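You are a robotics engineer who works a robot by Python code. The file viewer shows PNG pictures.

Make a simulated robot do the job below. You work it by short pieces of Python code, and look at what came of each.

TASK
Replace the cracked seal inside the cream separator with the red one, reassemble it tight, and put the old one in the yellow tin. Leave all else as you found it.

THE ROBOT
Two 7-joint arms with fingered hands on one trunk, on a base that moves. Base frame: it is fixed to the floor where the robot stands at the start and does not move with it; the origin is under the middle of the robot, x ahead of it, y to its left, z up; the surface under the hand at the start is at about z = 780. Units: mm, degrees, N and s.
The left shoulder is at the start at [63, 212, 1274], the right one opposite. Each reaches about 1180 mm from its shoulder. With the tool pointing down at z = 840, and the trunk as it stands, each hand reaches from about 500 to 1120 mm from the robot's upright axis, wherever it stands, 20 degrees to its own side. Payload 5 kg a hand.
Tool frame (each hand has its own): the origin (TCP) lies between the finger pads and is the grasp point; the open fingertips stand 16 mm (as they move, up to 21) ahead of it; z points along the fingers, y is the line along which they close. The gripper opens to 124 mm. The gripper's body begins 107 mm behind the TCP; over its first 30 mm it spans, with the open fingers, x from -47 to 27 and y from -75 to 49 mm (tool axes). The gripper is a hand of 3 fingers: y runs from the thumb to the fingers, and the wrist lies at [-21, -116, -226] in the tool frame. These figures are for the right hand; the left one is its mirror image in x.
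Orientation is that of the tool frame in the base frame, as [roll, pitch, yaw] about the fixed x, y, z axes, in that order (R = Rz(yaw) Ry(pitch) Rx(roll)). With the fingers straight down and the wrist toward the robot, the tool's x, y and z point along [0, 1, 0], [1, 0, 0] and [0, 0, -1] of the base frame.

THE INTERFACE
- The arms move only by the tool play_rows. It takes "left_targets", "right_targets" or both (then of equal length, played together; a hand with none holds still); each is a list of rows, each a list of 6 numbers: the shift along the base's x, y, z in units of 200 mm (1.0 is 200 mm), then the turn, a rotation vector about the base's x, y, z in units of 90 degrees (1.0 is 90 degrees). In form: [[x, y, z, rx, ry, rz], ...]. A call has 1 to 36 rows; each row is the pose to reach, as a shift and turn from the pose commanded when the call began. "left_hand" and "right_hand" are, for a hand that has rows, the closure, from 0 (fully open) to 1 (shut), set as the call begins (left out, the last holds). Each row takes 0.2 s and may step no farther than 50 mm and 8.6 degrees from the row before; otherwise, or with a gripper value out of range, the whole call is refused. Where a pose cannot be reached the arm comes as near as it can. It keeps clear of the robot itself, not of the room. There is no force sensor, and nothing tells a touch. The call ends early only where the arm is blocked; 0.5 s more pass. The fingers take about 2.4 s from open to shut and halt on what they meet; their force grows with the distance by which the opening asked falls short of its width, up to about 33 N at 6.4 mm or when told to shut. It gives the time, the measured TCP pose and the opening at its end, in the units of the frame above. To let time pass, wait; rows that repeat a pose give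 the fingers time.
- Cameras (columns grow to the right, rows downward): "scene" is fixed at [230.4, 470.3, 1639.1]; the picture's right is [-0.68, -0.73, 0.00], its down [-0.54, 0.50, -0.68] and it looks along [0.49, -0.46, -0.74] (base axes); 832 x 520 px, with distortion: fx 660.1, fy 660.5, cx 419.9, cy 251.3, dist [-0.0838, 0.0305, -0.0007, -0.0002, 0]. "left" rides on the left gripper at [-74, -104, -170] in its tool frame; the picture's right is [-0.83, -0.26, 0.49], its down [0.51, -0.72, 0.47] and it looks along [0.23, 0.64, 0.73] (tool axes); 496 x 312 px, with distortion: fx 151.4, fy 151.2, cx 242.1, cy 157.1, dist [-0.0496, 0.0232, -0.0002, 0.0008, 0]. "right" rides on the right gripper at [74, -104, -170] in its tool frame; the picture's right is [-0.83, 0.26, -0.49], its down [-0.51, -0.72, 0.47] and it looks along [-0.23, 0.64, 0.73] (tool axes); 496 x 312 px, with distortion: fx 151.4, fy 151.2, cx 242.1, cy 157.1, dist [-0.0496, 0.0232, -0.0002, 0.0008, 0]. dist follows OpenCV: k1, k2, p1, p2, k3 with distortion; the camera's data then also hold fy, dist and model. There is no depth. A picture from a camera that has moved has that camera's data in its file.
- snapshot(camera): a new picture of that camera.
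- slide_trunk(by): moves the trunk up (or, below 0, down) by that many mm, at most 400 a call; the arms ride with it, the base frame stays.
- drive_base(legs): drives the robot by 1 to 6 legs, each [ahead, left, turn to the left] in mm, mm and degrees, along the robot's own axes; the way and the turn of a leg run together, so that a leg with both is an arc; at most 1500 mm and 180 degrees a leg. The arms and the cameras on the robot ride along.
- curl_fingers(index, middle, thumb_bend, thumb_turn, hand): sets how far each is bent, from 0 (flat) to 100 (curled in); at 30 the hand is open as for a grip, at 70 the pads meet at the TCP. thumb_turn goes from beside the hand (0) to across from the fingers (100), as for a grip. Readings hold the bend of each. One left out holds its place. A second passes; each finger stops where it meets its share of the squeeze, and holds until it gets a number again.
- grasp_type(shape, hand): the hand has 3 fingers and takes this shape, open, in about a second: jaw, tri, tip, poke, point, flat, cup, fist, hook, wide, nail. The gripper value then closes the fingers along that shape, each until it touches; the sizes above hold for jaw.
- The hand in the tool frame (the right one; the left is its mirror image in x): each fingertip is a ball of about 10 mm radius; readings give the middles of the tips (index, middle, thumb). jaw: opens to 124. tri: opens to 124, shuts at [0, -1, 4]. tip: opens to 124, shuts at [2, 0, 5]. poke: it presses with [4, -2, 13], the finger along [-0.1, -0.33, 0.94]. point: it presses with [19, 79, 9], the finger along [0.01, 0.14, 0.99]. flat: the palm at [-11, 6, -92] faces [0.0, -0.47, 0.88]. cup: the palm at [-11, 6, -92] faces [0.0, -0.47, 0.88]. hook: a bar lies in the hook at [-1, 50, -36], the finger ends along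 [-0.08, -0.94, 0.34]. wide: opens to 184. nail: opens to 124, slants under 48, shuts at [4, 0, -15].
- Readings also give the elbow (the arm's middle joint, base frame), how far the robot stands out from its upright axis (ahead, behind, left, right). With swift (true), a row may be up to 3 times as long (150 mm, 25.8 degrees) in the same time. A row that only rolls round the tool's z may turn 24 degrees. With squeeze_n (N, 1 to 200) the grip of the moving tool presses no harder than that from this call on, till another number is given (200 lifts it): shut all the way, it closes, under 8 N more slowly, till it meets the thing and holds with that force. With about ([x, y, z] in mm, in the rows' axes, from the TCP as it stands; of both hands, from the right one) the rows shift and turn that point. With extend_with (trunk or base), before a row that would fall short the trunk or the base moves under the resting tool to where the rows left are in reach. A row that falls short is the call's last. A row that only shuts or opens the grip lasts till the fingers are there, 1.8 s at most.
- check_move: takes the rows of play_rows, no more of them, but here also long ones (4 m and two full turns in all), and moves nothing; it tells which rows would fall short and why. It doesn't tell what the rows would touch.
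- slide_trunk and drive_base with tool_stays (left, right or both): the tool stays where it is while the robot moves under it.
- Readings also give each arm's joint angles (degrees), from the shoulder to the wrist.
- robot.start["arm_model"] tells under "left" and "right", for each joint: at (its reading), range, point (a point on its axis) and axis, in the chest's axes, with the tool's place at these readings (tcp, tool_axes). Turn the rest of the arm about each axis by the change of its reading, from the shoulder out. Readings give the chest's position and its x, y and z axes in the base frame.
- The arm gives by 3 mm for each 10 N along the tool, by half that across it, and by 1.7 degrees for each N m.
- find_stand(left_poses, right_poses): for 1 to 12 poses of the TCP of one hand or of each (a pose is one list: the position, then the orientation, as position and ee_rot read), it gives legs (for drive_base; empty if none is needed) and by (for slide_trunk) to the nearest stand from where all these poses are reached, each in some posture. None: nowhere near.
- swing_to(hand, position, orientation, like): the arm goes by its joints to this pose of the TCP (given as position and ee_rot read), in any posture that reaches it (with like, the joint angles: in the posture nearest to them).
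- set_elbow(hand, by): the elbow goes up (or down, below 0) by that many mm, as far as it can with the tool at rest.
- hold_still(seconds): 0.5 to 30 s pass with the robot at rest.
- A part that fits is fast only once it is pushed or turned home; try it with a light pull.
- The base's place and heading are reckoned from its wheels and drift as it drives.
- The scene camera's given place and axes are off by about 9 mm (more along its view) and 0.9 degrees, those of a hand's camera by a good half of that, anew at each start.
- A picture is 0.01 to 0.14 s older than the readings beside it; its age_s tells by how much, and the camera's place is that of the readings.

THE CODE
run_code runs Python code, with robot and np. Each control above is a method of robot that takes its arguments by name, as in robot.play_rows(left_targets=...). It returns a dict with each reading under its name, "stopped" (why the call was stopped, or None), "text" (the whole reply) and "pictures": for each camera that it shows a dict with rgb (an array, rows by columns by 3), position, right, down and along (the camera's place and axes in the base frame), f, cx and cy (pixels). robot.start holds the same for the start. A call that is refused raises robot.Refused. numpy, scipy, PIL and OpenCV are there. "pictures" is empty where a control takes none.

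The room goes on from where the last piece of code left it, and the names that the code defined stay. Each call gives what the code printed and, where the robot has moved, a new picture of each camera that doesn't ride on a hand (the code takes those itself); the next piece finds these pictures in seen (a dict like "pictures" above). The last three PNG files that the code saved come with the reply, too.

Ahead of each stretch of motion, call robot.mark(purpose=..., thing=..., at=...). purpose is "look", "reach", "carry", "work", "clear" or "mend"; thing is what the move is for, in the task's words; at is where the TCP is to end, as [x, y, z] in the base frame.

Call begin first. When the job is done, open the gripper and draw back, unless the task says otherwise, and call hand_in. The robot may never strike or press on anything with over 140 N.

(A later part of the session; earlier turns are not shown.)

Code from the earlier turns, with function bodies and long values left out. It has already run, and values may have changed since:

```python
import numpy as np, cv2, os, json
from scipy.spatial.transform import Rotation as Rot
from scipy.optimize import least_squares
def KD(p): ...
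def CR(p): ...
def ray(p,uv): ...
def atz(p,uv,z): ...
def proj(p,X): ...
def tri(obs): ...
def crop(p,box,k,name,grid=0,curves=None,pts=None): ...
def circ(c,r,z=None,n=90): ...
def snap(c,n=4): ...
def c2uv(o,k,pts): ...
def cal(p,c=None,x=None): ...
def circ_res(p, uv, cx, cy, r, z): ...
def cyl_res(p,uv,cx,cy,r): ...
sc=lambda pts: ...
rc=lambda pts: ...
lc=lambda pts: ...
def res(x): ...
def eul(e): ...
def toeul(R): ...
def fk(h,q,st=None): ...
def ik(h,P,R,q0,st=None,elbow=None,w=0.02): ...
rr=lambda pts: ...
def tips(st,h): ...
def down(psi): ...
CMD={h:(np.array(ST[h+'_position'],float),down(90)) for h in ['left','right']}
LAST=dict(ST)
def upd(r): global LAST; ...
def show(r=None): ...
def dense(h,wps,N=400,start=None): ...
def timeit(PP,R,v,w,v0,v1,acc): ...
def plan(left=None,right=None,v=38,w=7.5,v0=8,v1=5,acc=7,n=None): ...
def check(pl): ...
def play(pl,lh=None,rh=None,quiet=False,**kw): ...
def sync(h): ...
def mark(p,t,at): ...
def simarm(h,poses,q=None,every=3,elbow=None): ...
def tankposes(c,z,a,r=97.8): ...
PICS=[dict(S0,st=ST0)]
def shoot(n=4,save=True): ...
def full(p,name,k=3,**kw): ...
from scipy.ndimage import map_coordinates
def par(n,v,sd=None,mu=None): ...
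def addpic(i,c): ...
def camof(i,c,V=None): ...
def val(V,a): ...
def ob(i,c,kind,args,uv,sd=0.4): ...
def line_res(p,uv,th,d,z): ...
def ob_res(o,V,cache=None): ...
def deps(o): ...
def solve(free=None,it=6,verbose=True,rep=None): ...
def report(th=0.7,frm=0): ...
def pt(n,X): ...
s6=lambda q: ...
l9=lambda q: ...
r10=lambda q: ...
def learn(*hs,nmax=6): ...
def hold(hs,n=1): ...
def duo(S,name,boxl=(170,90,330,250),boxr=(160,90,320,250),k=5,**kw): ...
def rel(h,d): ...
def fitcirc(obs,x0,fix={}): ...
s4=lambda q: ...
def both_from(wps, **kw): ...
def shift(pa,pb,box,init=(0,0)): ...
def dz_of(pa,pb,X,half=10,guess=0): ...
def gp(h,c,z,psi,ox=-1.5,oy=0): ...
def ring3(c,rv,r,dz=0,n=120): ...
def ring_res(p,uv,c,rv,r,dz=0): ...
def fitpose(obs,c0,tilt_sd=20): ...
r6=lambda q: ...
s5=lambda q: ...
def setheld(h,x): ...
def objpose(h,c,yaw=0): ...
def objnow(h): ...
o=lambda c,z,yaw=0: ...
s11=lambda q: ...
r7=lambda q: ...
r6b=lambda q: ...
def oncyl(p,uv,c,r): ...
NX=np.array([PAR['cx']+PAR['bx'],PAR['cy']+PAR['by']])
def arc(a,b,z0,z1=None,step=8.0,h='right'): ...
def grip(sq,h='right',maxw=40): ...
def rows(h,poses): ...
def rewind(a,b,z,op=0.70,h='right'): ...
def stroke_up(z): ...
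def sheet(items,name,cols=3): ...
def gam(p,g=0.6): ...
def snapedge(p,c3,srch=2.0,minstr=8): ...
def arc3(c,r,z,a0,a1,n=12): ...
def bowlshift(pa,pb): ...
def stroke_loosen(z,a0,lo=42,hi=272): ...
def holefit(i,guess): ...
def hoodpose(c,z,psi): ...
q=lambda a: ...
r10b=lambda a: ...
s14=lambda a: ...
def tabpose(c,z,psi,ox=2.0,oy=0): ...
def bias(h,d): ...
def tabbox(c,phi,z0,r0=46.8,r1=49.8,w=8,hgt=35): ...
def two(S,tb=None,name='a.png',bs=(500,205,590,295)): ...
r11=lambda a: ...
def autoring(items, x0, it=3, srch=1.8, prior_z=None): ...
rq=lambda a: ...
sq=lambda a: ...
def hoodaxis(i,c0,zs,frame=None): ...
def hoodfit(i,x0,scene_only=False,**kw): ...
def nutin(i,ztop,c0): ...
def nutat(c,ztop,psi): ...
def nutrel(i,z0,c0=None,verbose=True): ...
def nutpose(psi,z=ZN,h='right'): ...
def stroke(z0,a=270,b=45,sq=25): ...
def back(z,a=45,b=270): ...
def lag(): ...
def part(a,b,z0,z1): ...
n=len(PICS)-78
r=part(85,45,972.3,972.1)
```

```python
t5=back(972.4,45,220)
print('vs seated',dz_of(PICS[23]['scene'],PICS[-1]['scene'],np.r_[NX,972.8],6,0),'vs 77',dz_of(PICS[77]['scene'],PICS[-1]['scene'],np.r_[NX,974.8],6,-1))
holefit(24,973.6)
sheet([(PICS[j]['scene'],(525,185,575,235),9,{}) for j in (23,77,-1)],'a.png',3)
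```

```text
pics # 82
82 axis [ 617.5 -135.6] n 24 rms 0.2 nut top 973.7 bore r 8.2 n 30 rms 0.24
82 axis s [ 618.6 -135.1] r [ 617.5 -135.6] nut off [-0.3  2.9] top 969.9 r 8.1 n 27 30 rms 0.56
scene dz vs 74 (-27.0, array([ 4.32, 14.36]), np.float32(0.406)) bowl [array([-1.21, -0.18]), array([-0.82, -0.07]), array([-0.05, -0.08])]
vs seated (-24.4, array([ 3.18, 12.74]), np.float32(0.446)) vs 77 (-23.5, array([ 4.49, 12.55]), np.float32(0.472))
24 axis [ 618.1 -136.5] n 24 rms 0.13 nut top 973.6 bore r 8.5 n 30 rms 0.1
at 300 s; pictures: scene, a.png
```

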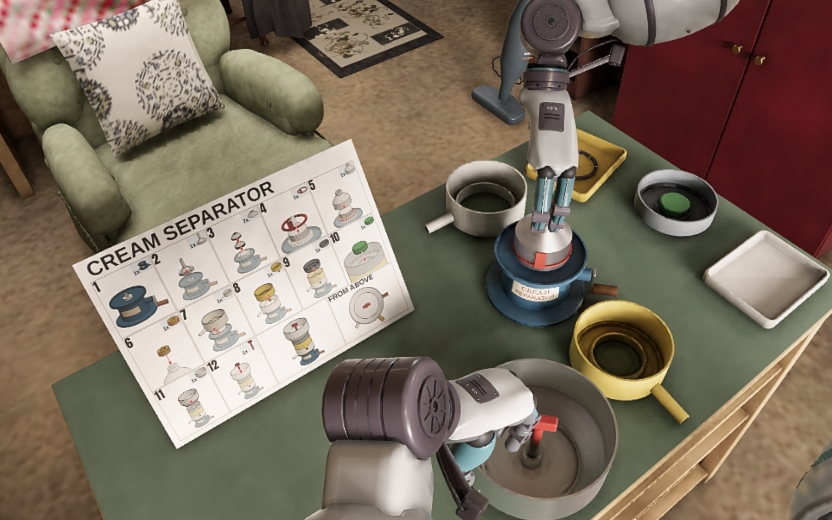

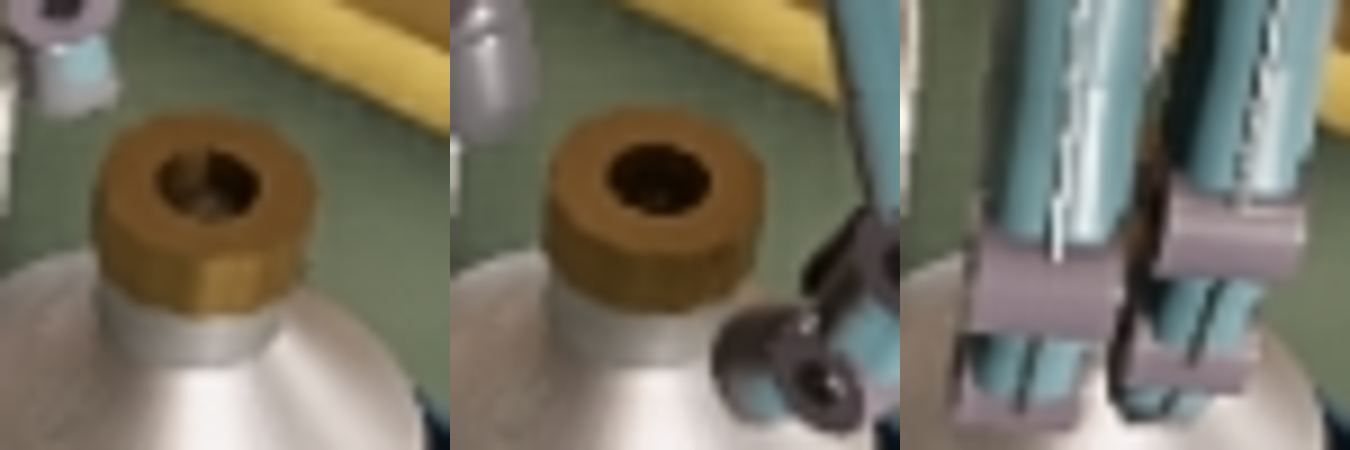

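```python
mark('work','nut',nutpose(150,972.0)[0])
grip(30); print('lag',lag(),LAST['right_joints'] if 'right_joints' in LAST else [k for k in LAST if 'joint' in k])
d=shoot(); i0=len(PICS)-1
r=part(220,185,972.4,972.2)
print(np.round(LAST['right_ee_rot'],2))
sheet([(PICS[j]['right'],(220,155,275,210),9,{}) for j in range(i0,len(PICS))],'a.png',3)
sheet([(PICS[j]['scene'],(510,175,610,305),5,{}) for j in range(i0,len(PICS))],'b.png',3)
```

```text
gripped 30.2 [[8.7, 22.0, 4.6], [-14.5, 20.0, 4.8], [-0.4, -27.2, 2.9]]
lag -0.2 ['left_joint angles', 'right_joint angles', "right joints allow a turn about the tool's z of"]
pics # 83
pics # 84
185 lag 0.0 [ 617.9 -136.4  971.7] 27.6 [[9.0, 21.2, 3.8], [-16.6, 20.0, 3.5], [-0.8, -26.8, 2.9]] None bowl [array([ 0.06, -0.16]), array([ 0.04, -0.14]), array([-0.12, -0.12])]
[ 1.799e+02 -1.000e-01 -1.750e+02]
at 303 s; pictures: scene, a.png, b.png
```

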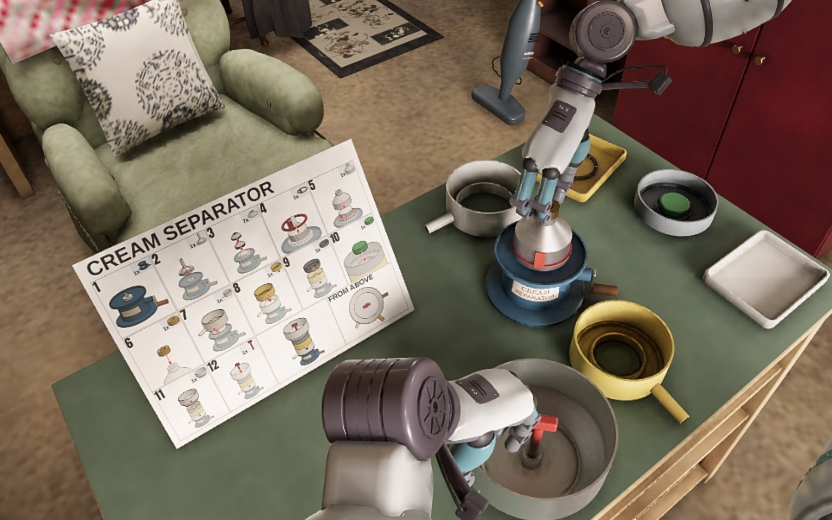

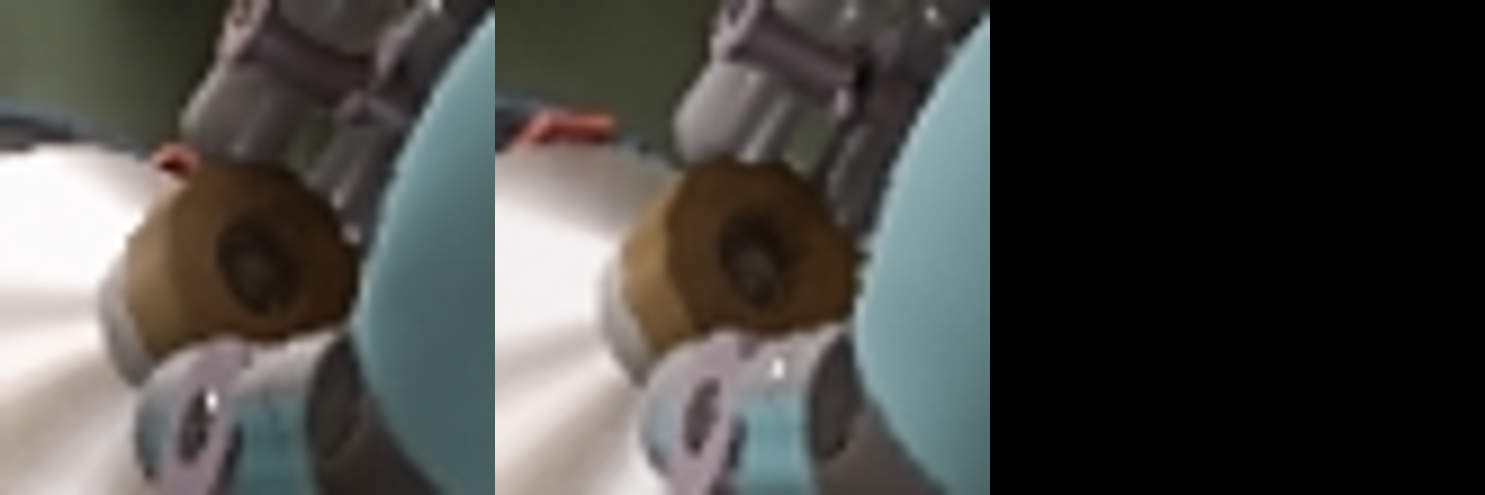

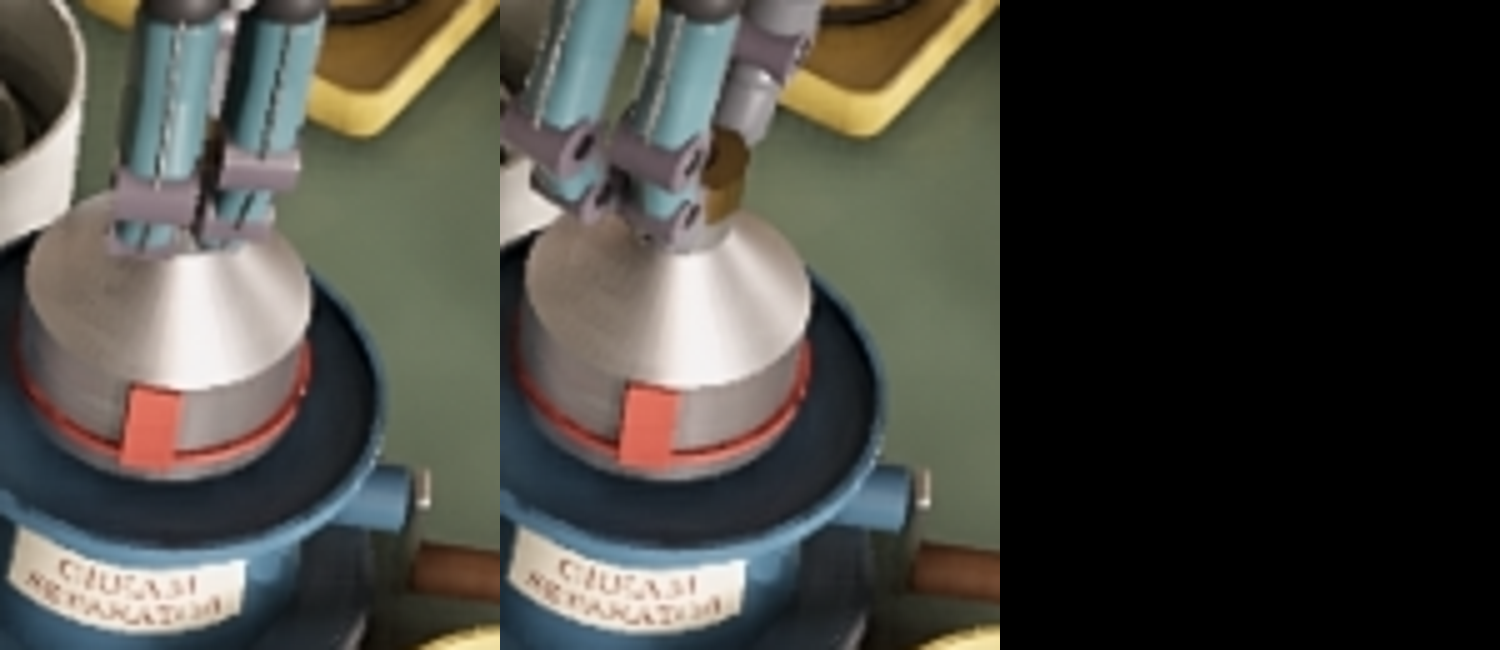

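```python
r=part(185,145,972.2,972.0)
print(np.round(LAST['right_ee_rot'],2))
sheet([(PICS[j]['right'],(220,155,275,210),9,{}) for j in range(i0,len(PICS))],'a.png',3)
sheet([(PICS[j]['scene'],(510,175,610,305),5,{}) for j in range(i0,len(PICS))],'b.png',3)
```

```text
pics # 85
145 lag 0.3 [ 617.9 -136.   971.3] 26.8 [[8.7, 20.3, 3.6], [-15.9, 20.7, 5.2], [-2.7, -26.9, 2.8]] None bowl [array([-0.4 , -0.17]), array([-0.26, -0.09]), array([-0.04, -0.1 ])]
[179.8   0.  145.3]
at 305 s; pictures: scene, a.png, b.png
```

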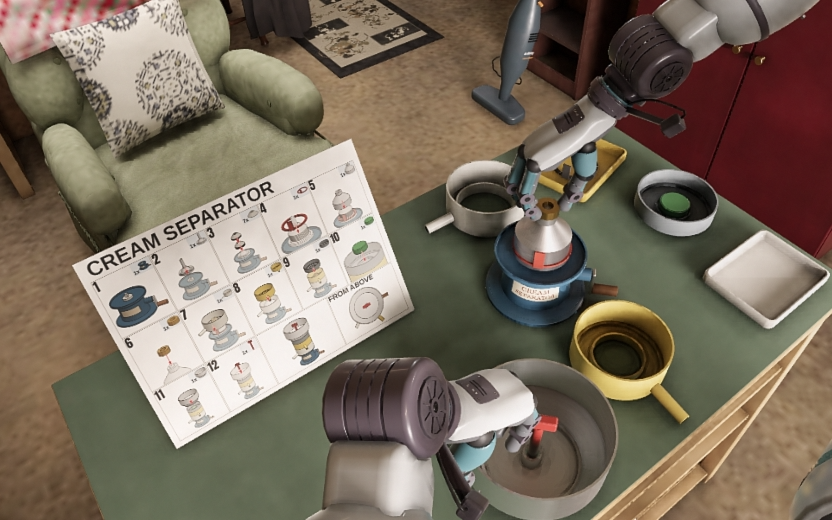

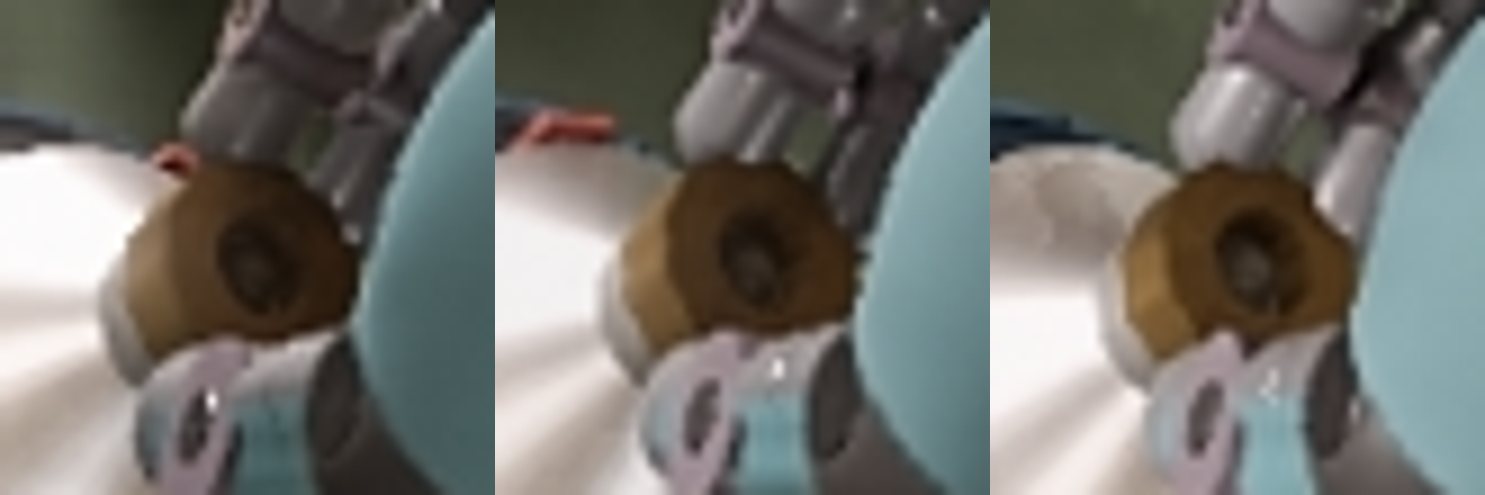

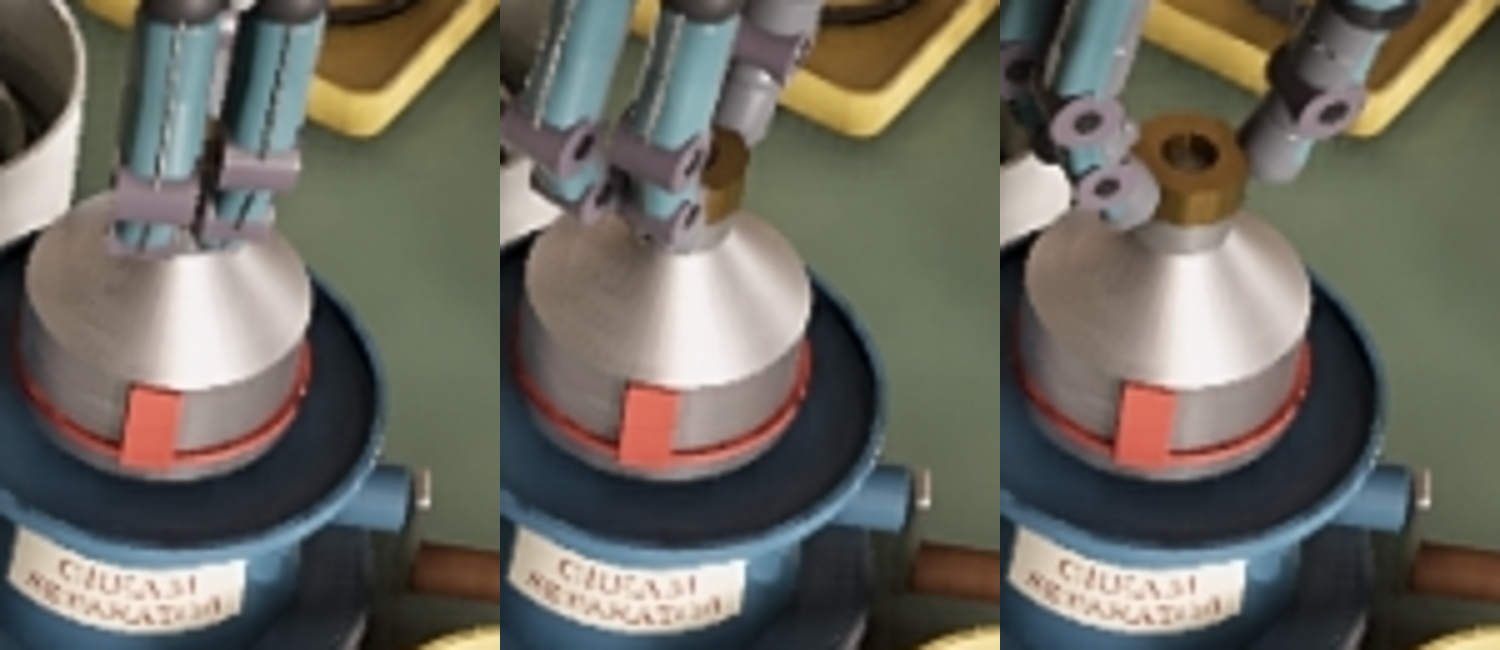

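```python
d85=shoot(12)
r=play(arc(145,130,972.0,972.0),quiet=True)
d=shoot(12)
print('lag',lag(),np.round(LAST['right_position'],1),np.round(LAST['right_ee_rot'],1),LAST['right_opening'],LAST['right_fingertips'],r['stopped'],'bowl',bowlshift(PICS[77],d))
sheet([(p['scene'],(528,190,570,228),12,{}) for p in (PICS[23],d85,d)],'a.png',3)
sheet([(p['right'],(220,155,275,210),9,{}) for p in (d85,d)],'b.png',2)
```

```text
pics # 86
pics # 87
lag 0.7 [ 618.  -136.   971.2] [179.9   0.3 130.7] 26.3 [[8.7, 20.3, 3.6], [-15.1, 21.5, 5.2], [-2.9, -25.1, 2.5]] None bowl [array([-0.5 , -0.26]), array([-0.34, -0.16]), array([-0.07, -0.15])]
at 306 s; pictures: scene, a.png, b.png
```

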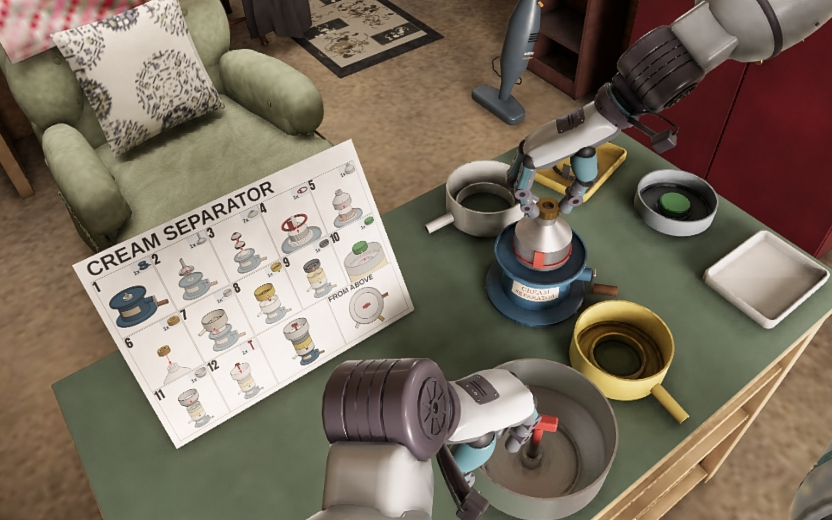

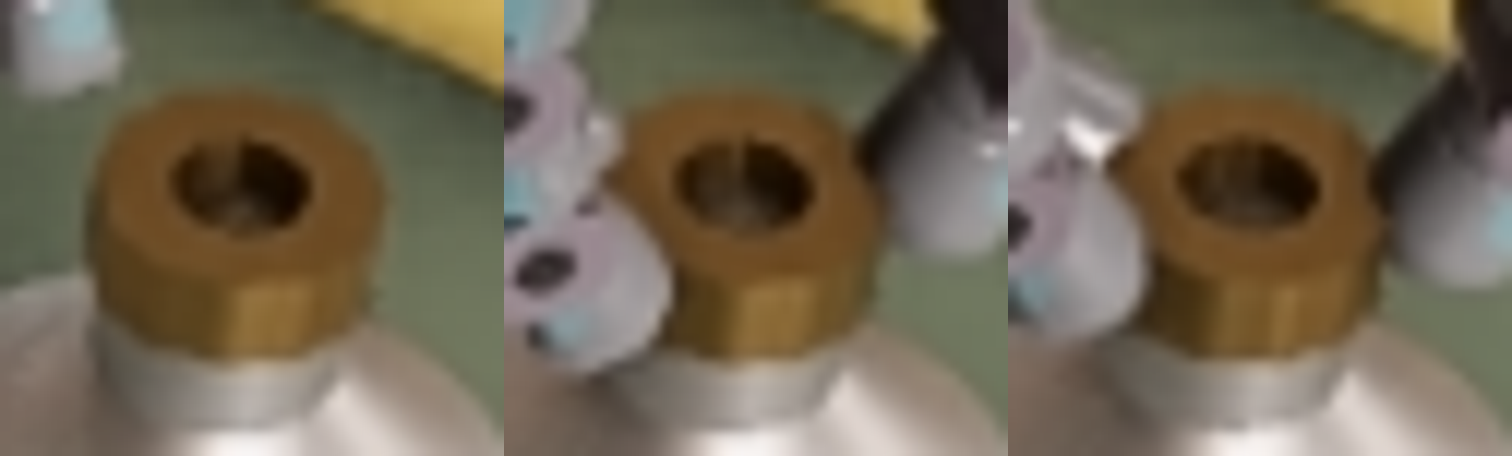

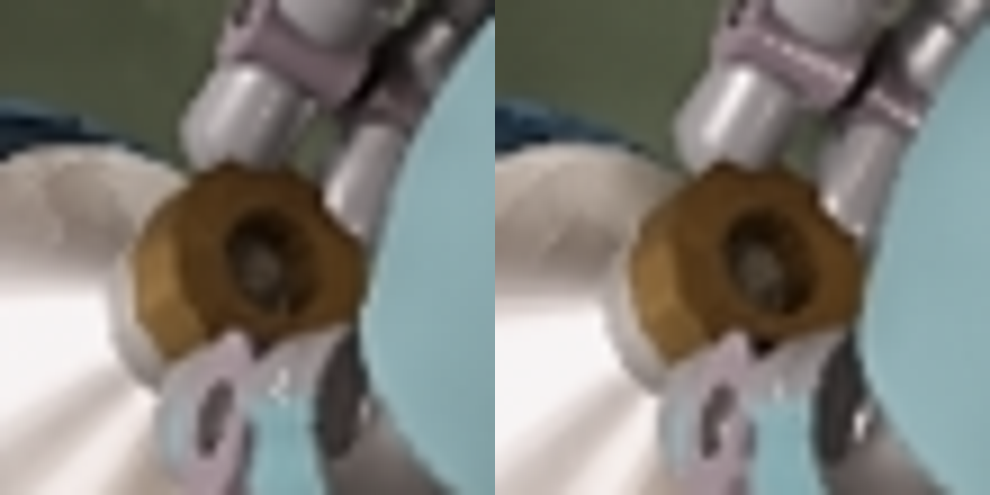

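```python
d87=d
r=play(arc(130,115,972.0,972.0),quiet=True)
d=shoot(12)
print('lag',lag(),np.round(LAST['right_position'],1),np.round(LAST['right_ee_rot'],1),LAST['right_opening'],LAST['right_fingertips'],r['stopped'],'bowl',bowlshift(PICS[77],d))
sheet([(p['scene'],(528,190,570,228),12,{}) for p in (d85,d87,d)],'a.png',3)
sheet([(p['right'],(220,155,275,210),9,{}) for p in (d85,d87,d)],'b.png',3)
print('base',shift(PICS[77]['scene'],d['scene'],(512,280,560,302)),'crank',shift(PICS[77]['scene'],d['scene'],(585,266,622,300)))
```

```text
pics # 88
lag 1.0 [ 618.3 -133.3  972.1] [179.7  -0.4 116. ] 26.8 [[9.4, 19.6, 4.2], [-15.1, 21.5, 5.2], [-2.3, -25.9, 2.1]] None bowl [array([-0.63, -0.41]), array([-0.4 , -0.26]), array([-0.19, -0.18])]
base (array([-0.0067669 , -0.00402255]), np.float32(0.99996585)) crank (array([-0.02432818, -0.06785831]), np.float32(0.9992804))
at 307 s; pictures: scene, a.png, b.png
```

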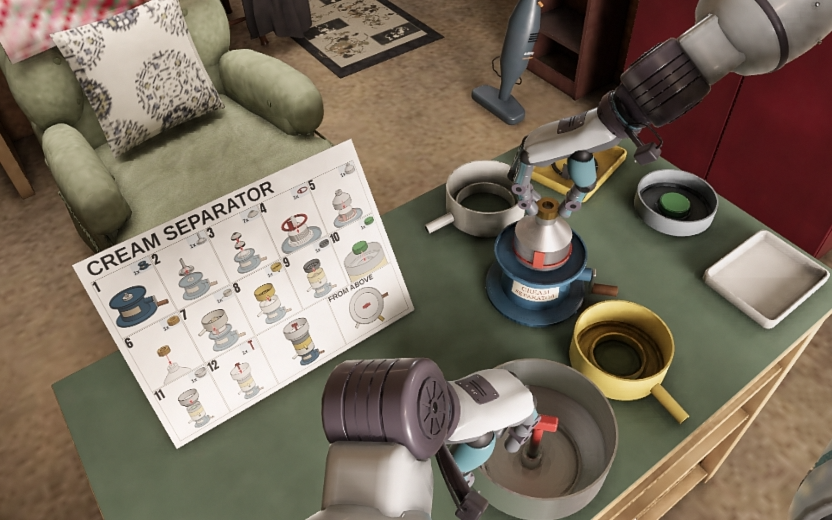

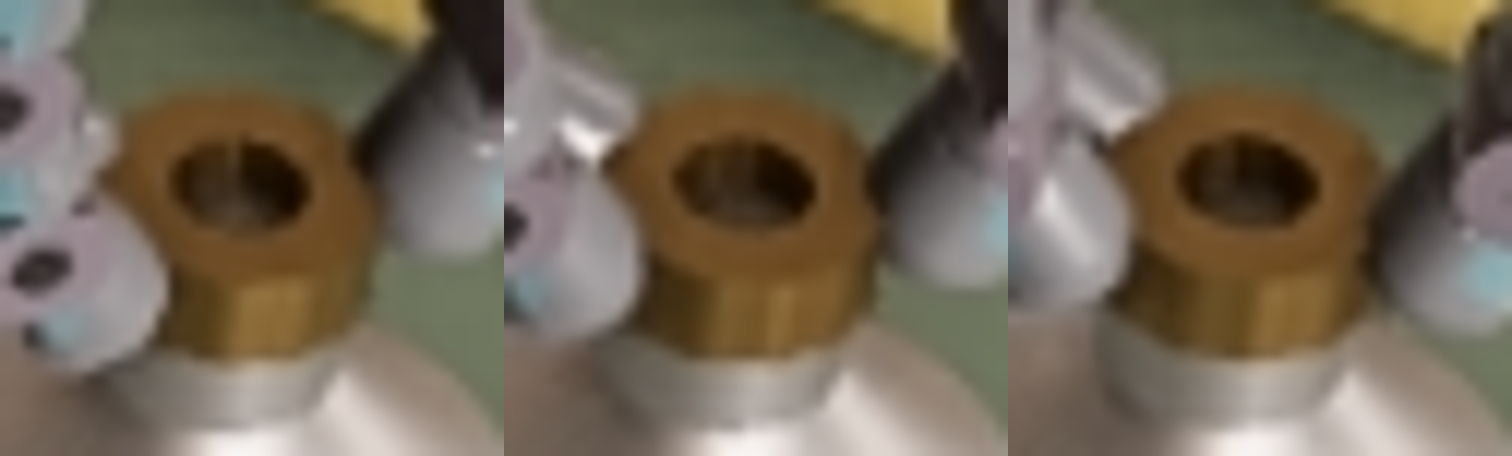

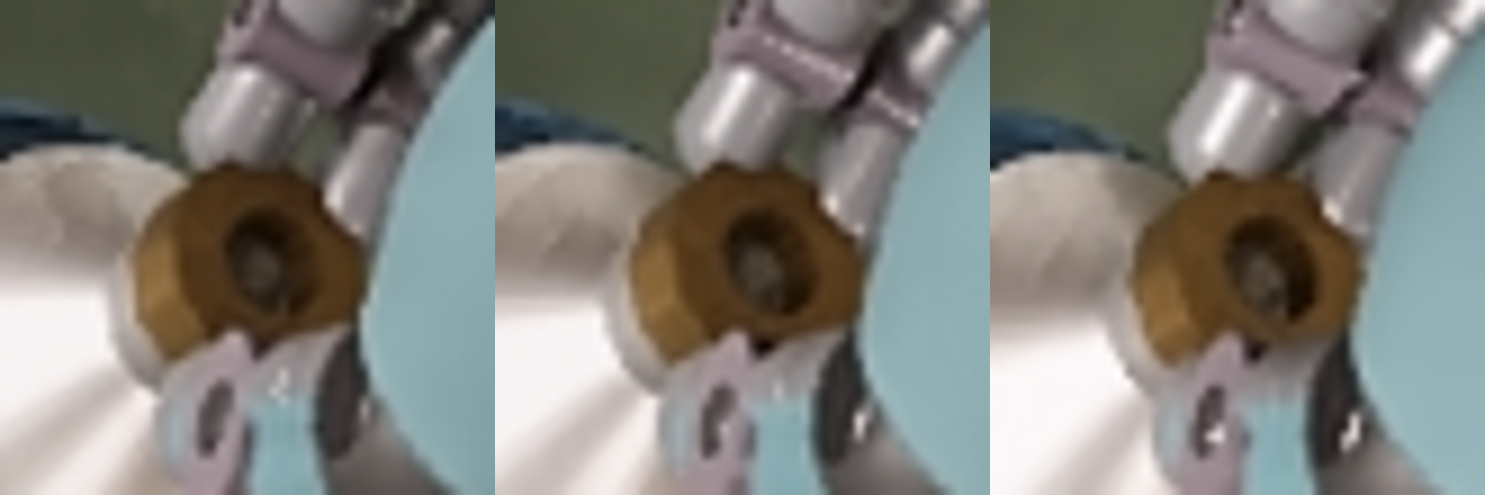

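```python
d88=d
r=play(arc(115,103,971.8,971.6),quiet=True)
d=shoot(12)
print('lag',lag(),np.round(LAST['right_position'],1),np.round(LAST['right_ee_rot'],1),LAST['right_opening'],LAST['right_fingertips'],r['stopped'],'bowl',bowlshift(PICS[77],d))
sheet([(p['scene'],(528,190,570,228),10,{}) for p in (PICS[23],d87,d88,d)],'a.png',4)
sheet([(p['right'],(220,155,275,210),9,{}) for p in (d87,d88,d)],'b.png',3)
print('base',shift(PICS[77]['scene'],d['scene'],(512,280,560,302)),'crank',shift(PICS[77]['scene'],d['scene'],(585,266,622,300)))
```

```text
pics # 89
lag 1.1 [ 618.  -132.8  972.1] [179.5  -0.2 104.1] 26.3 [[9.4, 19.6, 4.2], [-15.9, 21.6, 5.9], [-4.3, -26.4, 1.7]] None bowl [array([-0.87, -0.47]), array([-0.55, -0.28]), array([-0.02, -0.23])]
base (array([-0.06421188, -0.04543254]), np.float32(0.9995338)) crank (array([-0.04304703, -0.05522315]), np.float32(0.9988983))
at 308 s; pictures: scene, a.png, b.png
```

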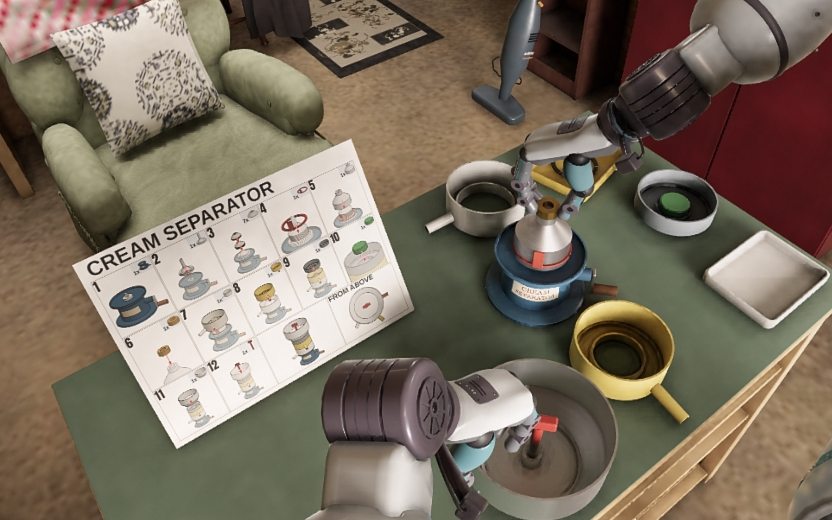

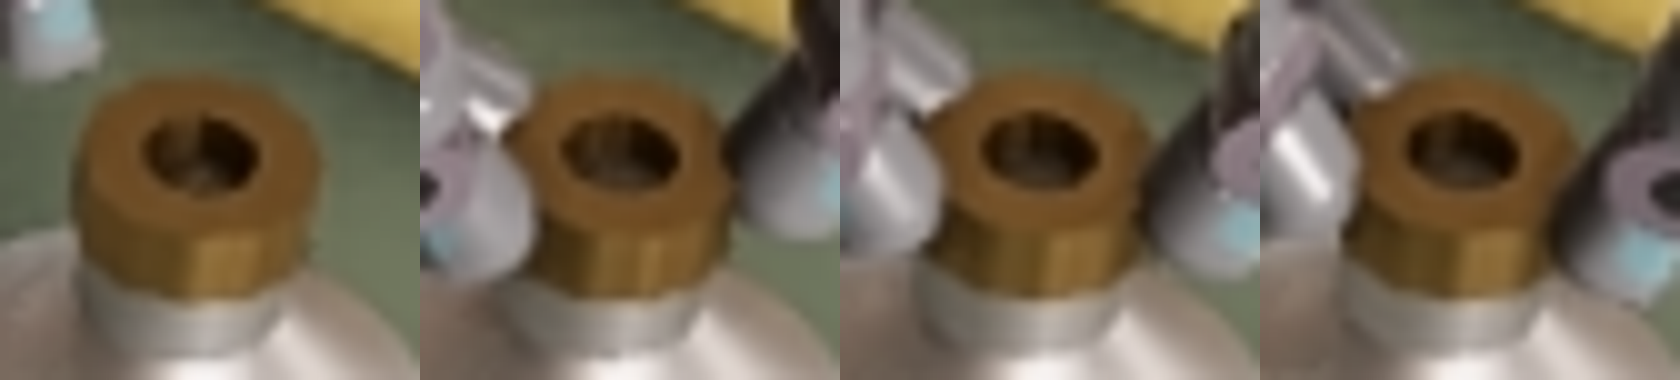

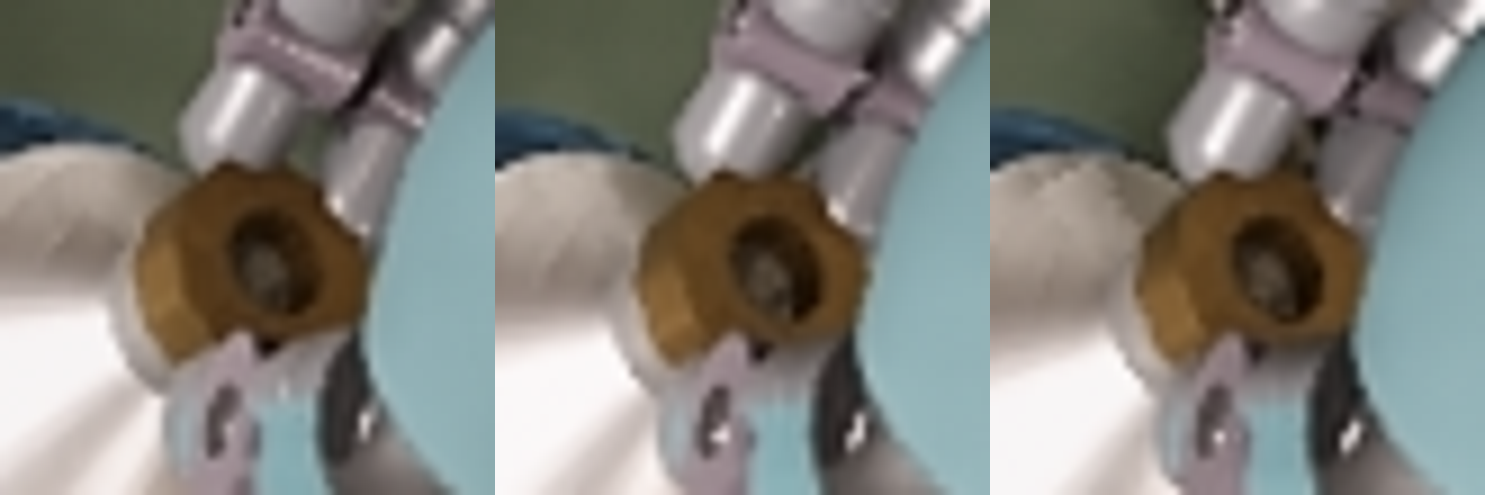

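```python
d89=d
r=play(arc(103,85,971.6,971.5),quiet=True,squeeze_n=33)
d=shoot(12)
print('lag',lag(),np.round(LAST['right_position'],1),np.round(LAST['right_ee_rot'],1),LAST['right_opening'],LAST['right_fingertips'],r['stopped'],'bowl',bowlshift(PICS[77],d))
sheet([(p['scene'],(528,190,570,228),10,{}) for p in (PICS[23],d88,d89,d)],'a.png',4)
sheet([(p['right'],(220,155,275,210),9,{}) for p in (d88,d89,d)],'b.png',3)
print('base',shift(PICS[77]['scene'],d['scene'],(512,280,560,302)),'crank',shift(PICS[77]['scene'],d['scene'],(585,266,622,300)))
```

```text
pics # 90
lag 0.2 [ 623.4 -133.7  974.2] [179.2  -0.4  85.2] 11.6 [[7.6, 10.5, 3.1], [-14.8, 12.8, 4.4], [13.8, 0.7, -2.8]] None bowl [array([ 3.04, -1.64]), array([ 2.45, -1.75]), array([ 1.64, -1.01])]
base (array([-0.55645532, -0.97327622]), np.float32(0.9924007)) crank (array([-0.51583015,  0.39136692]), np.float32(0.98428947))
at 310 s; pictures: scene, a.png, b.png
```

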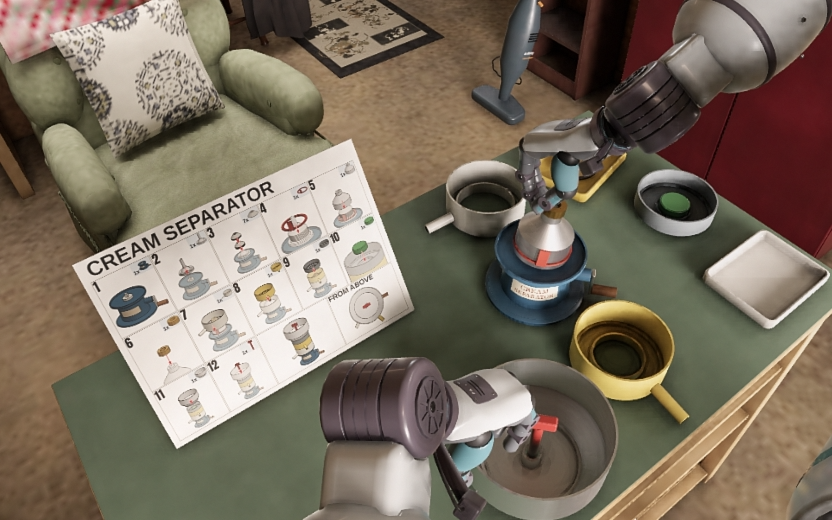

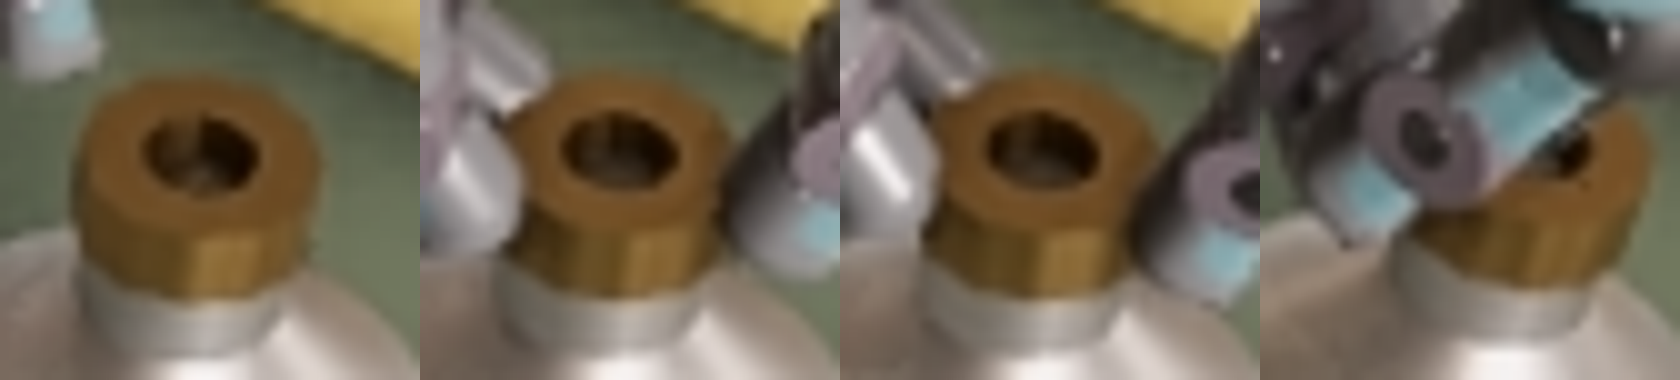

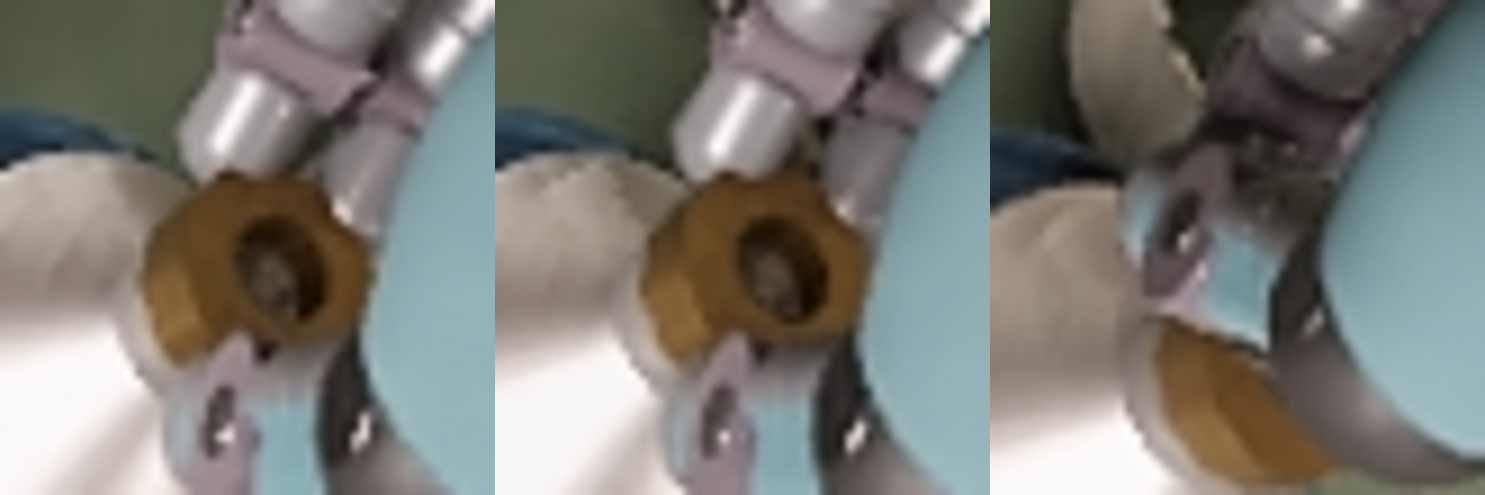

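```python
mark('mend','nut',CMD['right'][0]+[24,8,28])
pl=plan(right=[rel('right',[14,5,3]),rel('right',[21,7,9]),rel('right',[24,8,28])],v=8,v0=4,v1=5,acc=3)
play(pl)
d=shoot(12); i=len(PICS)-1
print('bowl',bowlshift(PICS[77],d))
print('base',shift(PICS[77]['scene'],d['scene'],(512,280,560,302)),'crank',shift(PICS[77]['scene'],d['scene'],(585,266,622,300)))
sheet([(p['scene'],(480,185,630,330),5,{}) for p in (PICS[77],d)],'a.png',2)
sheet([(p['scene'],(528,190,570,228),10,{}) for p in (PICS[23],d85,d89,d)],'b.png',4)
crop(d['right'],(150,120,320,260),6,'c.png')
```

```text
t 311.6 stopped None trunk [-465.0, 98.0]
  left [421.5, 209.6, 940.8] [-179.9, -0.1, -0.2] cmd [419.8 209.2 940.1] open 49.7 jaw elbow [138.9, 619.1, 1029.0] 
     q [33.7, 59.2, -13.6, 136.3, 90.3, -81.4, -39.1] tips [[-8.5, 33.5, 5.3], [15.7, 33.7, 5.2], [-0.5, -36.2, 3.5]]
  right [641.6, -127.9, 999.5] [179.8, 0.0, 85.0] cmd [ 642.  -127.4  999.5] open 0.3 wide elbow [401.5, -523.9, 1404.6] 
     q [-41.3, 135.7, 54.5, 128.0, 52.6, -66.3, 99.8] tips [[10.0, 10.3, 6.1], [-14.9, -4.4, -0.8], [12.9, 0.5, -1.1]]
pics # 91
bowl [array([ 0.29, -0.84]), array([-0.15, -0.93]), array([-1.01, -0.88])]
base (array([-1.11969082, -0.80887428]), np.float32(0.9952495)) crank (array([-0.91840289,  0.21614986]), np.float32(0.9910112))
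at 312 s; pictures: scene, a.png, b.png, c.png
```

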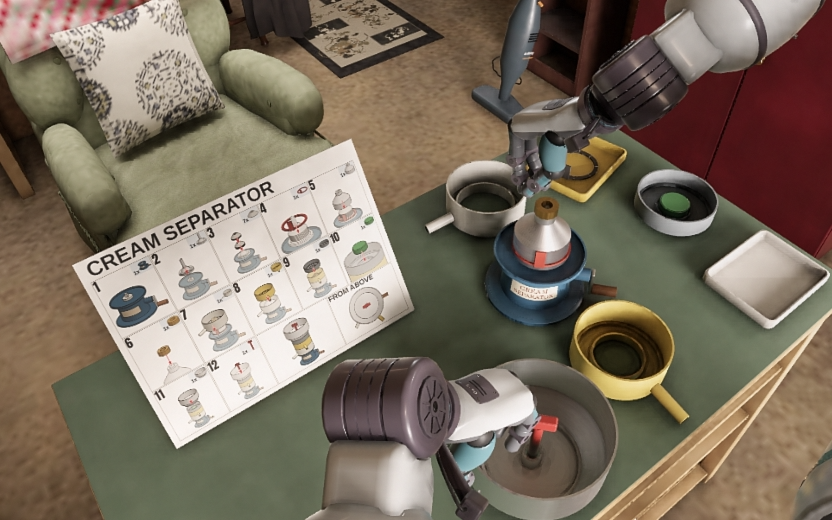

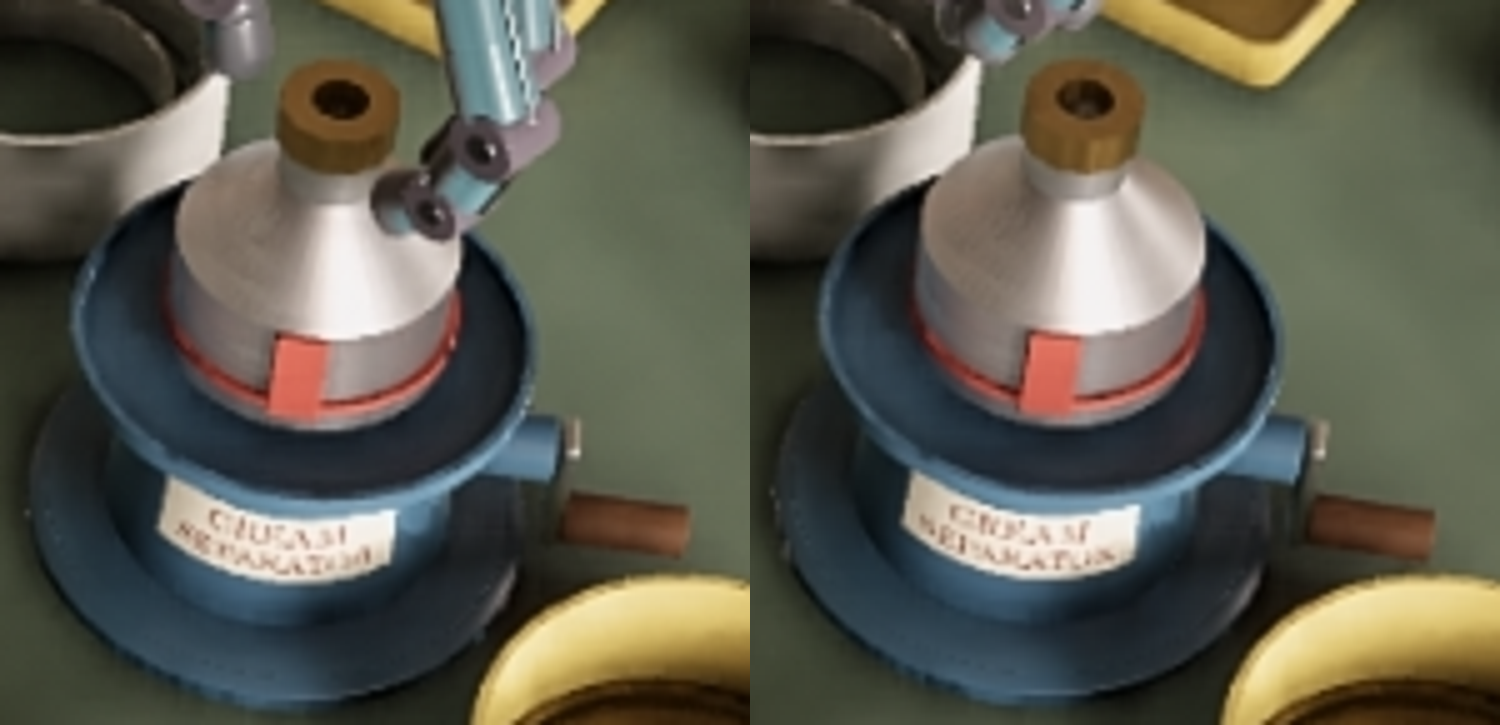

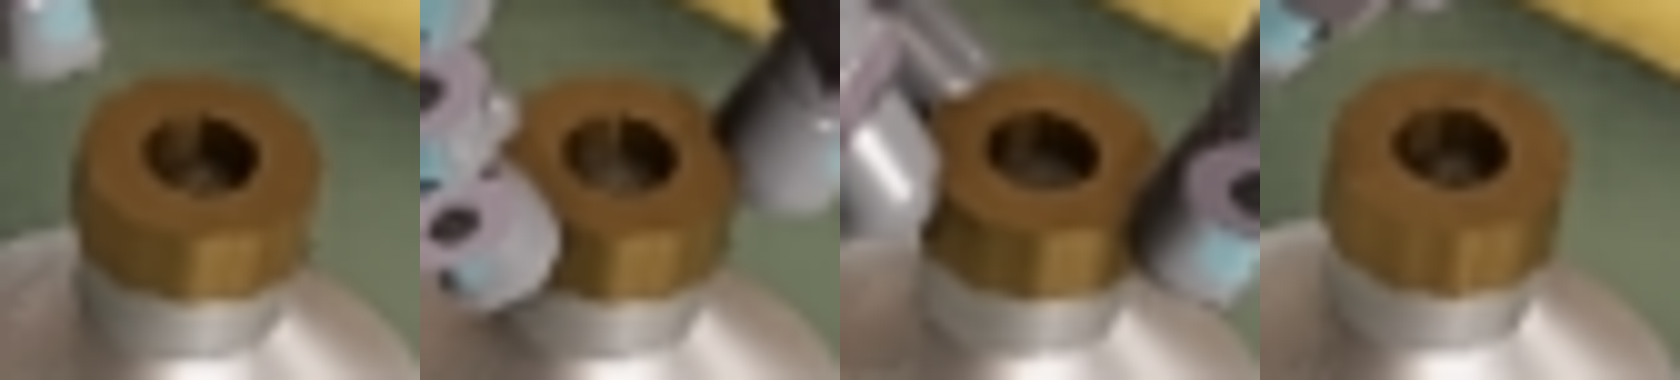

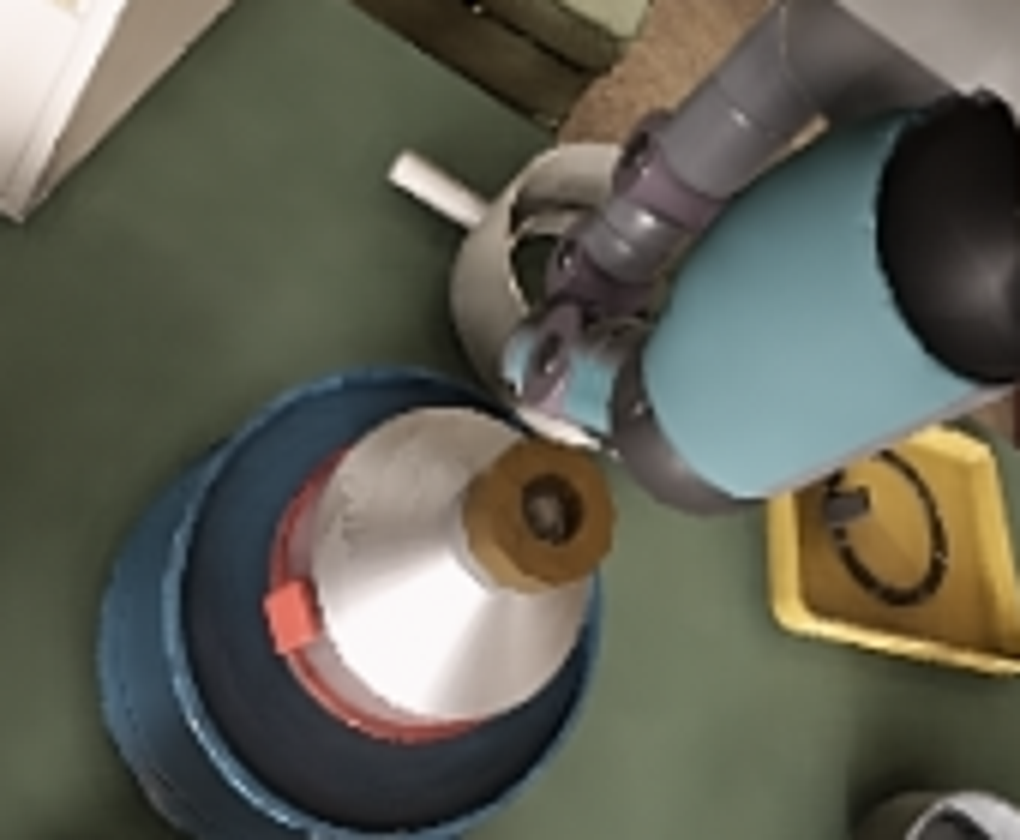

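```python
import matplotlib; matplotlib.use('Agg'); import matplotlib.pyplot as plt
def facets(j):
    p=cal(PICS[j]['scene']); c=NX.copy()
    for _ in range(3):
        uv=snapedge(p,arc3(c,8.3,973.5,0,350,30),srch=2.0 if _==0 else 1.2,minstr=3)
        c=least_squares(lambda x:circ_res(p,uv,x[0],x[1],8.3,973.5),c,loss='soft_l1',f_scale=.3).x
    a=np.arange(70,180,1.0); g=p['rgb'].astype(float)[...,0]; I=0
    for z in (963,964.5,966,967.5,969,970.5):
        uv=proj(p,np.c_[c[0]+17.7*np.cos(np.radians(a)),c[1]+17.7*np.sin(np.radians(a)),np.full(len(a),z)])
        I=I+map_coordinates(g,[uv[:,1],uv[:,0]],order=3)/6
    return a,I,c
plt.figure(figsize=(12,7))
for k,j in enumerate((23,86,87,88,89,91)):
    a,I,c=facets(j); print(j,c.round(1)); plt.plot(a,I+20*k,label=str(j))
plt.legend(); plt.grid(); plt.xticks(np.arange(70,181,5)); plt.savefig('a.png'); plt.close()
holefit(91,973.6)
ps,pr=cal(PICS[91]['scene']),cal(PICS[91]['right'])
for j in (77,91):
    ps=cal(PICS[j]['scene'])
    print(j,'platform',end=' '); x=autoring([(ps,74,0,50,200)],[618.7,-135.1,875,0,0],prior_z=(875,0.1))
    print(j,'shoulder',end=' '); x=autoring([(ps,43.9,0,10,250)],[618.7,-135.1,917.2,0,0],prior_z=(917.2,0.1))
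for nm,b in (('rimL',(490,235,512,262)),('rimF',(515,275,560,288)),('rimR',(575,235,592,262)),('footL',(483,275,505,310)),('footF',(515,310,560,328)),('label',(512,280,560,302)),('hub',(582,264,600,282)),('handle',(592,280,622,300)),('hoodR',(562,215,578,250)),('hoodL',(510,215,526,250))):
    print(nm,shift(PICS[77]['scene'],PICS[91]['scene'],b))
```

```text
Traceback (most recent call last):
  File "code98", line 1, in <module>
    import matplotlib; matplotlib.use('Agg'); import matplotlib.pyplot as plt
    ^^^^^^^^^^^^^^^^^
ModuleNotFoundError: No module named 'matplotlib'
at 312 s; pictures: none, as the robot has not moved
```

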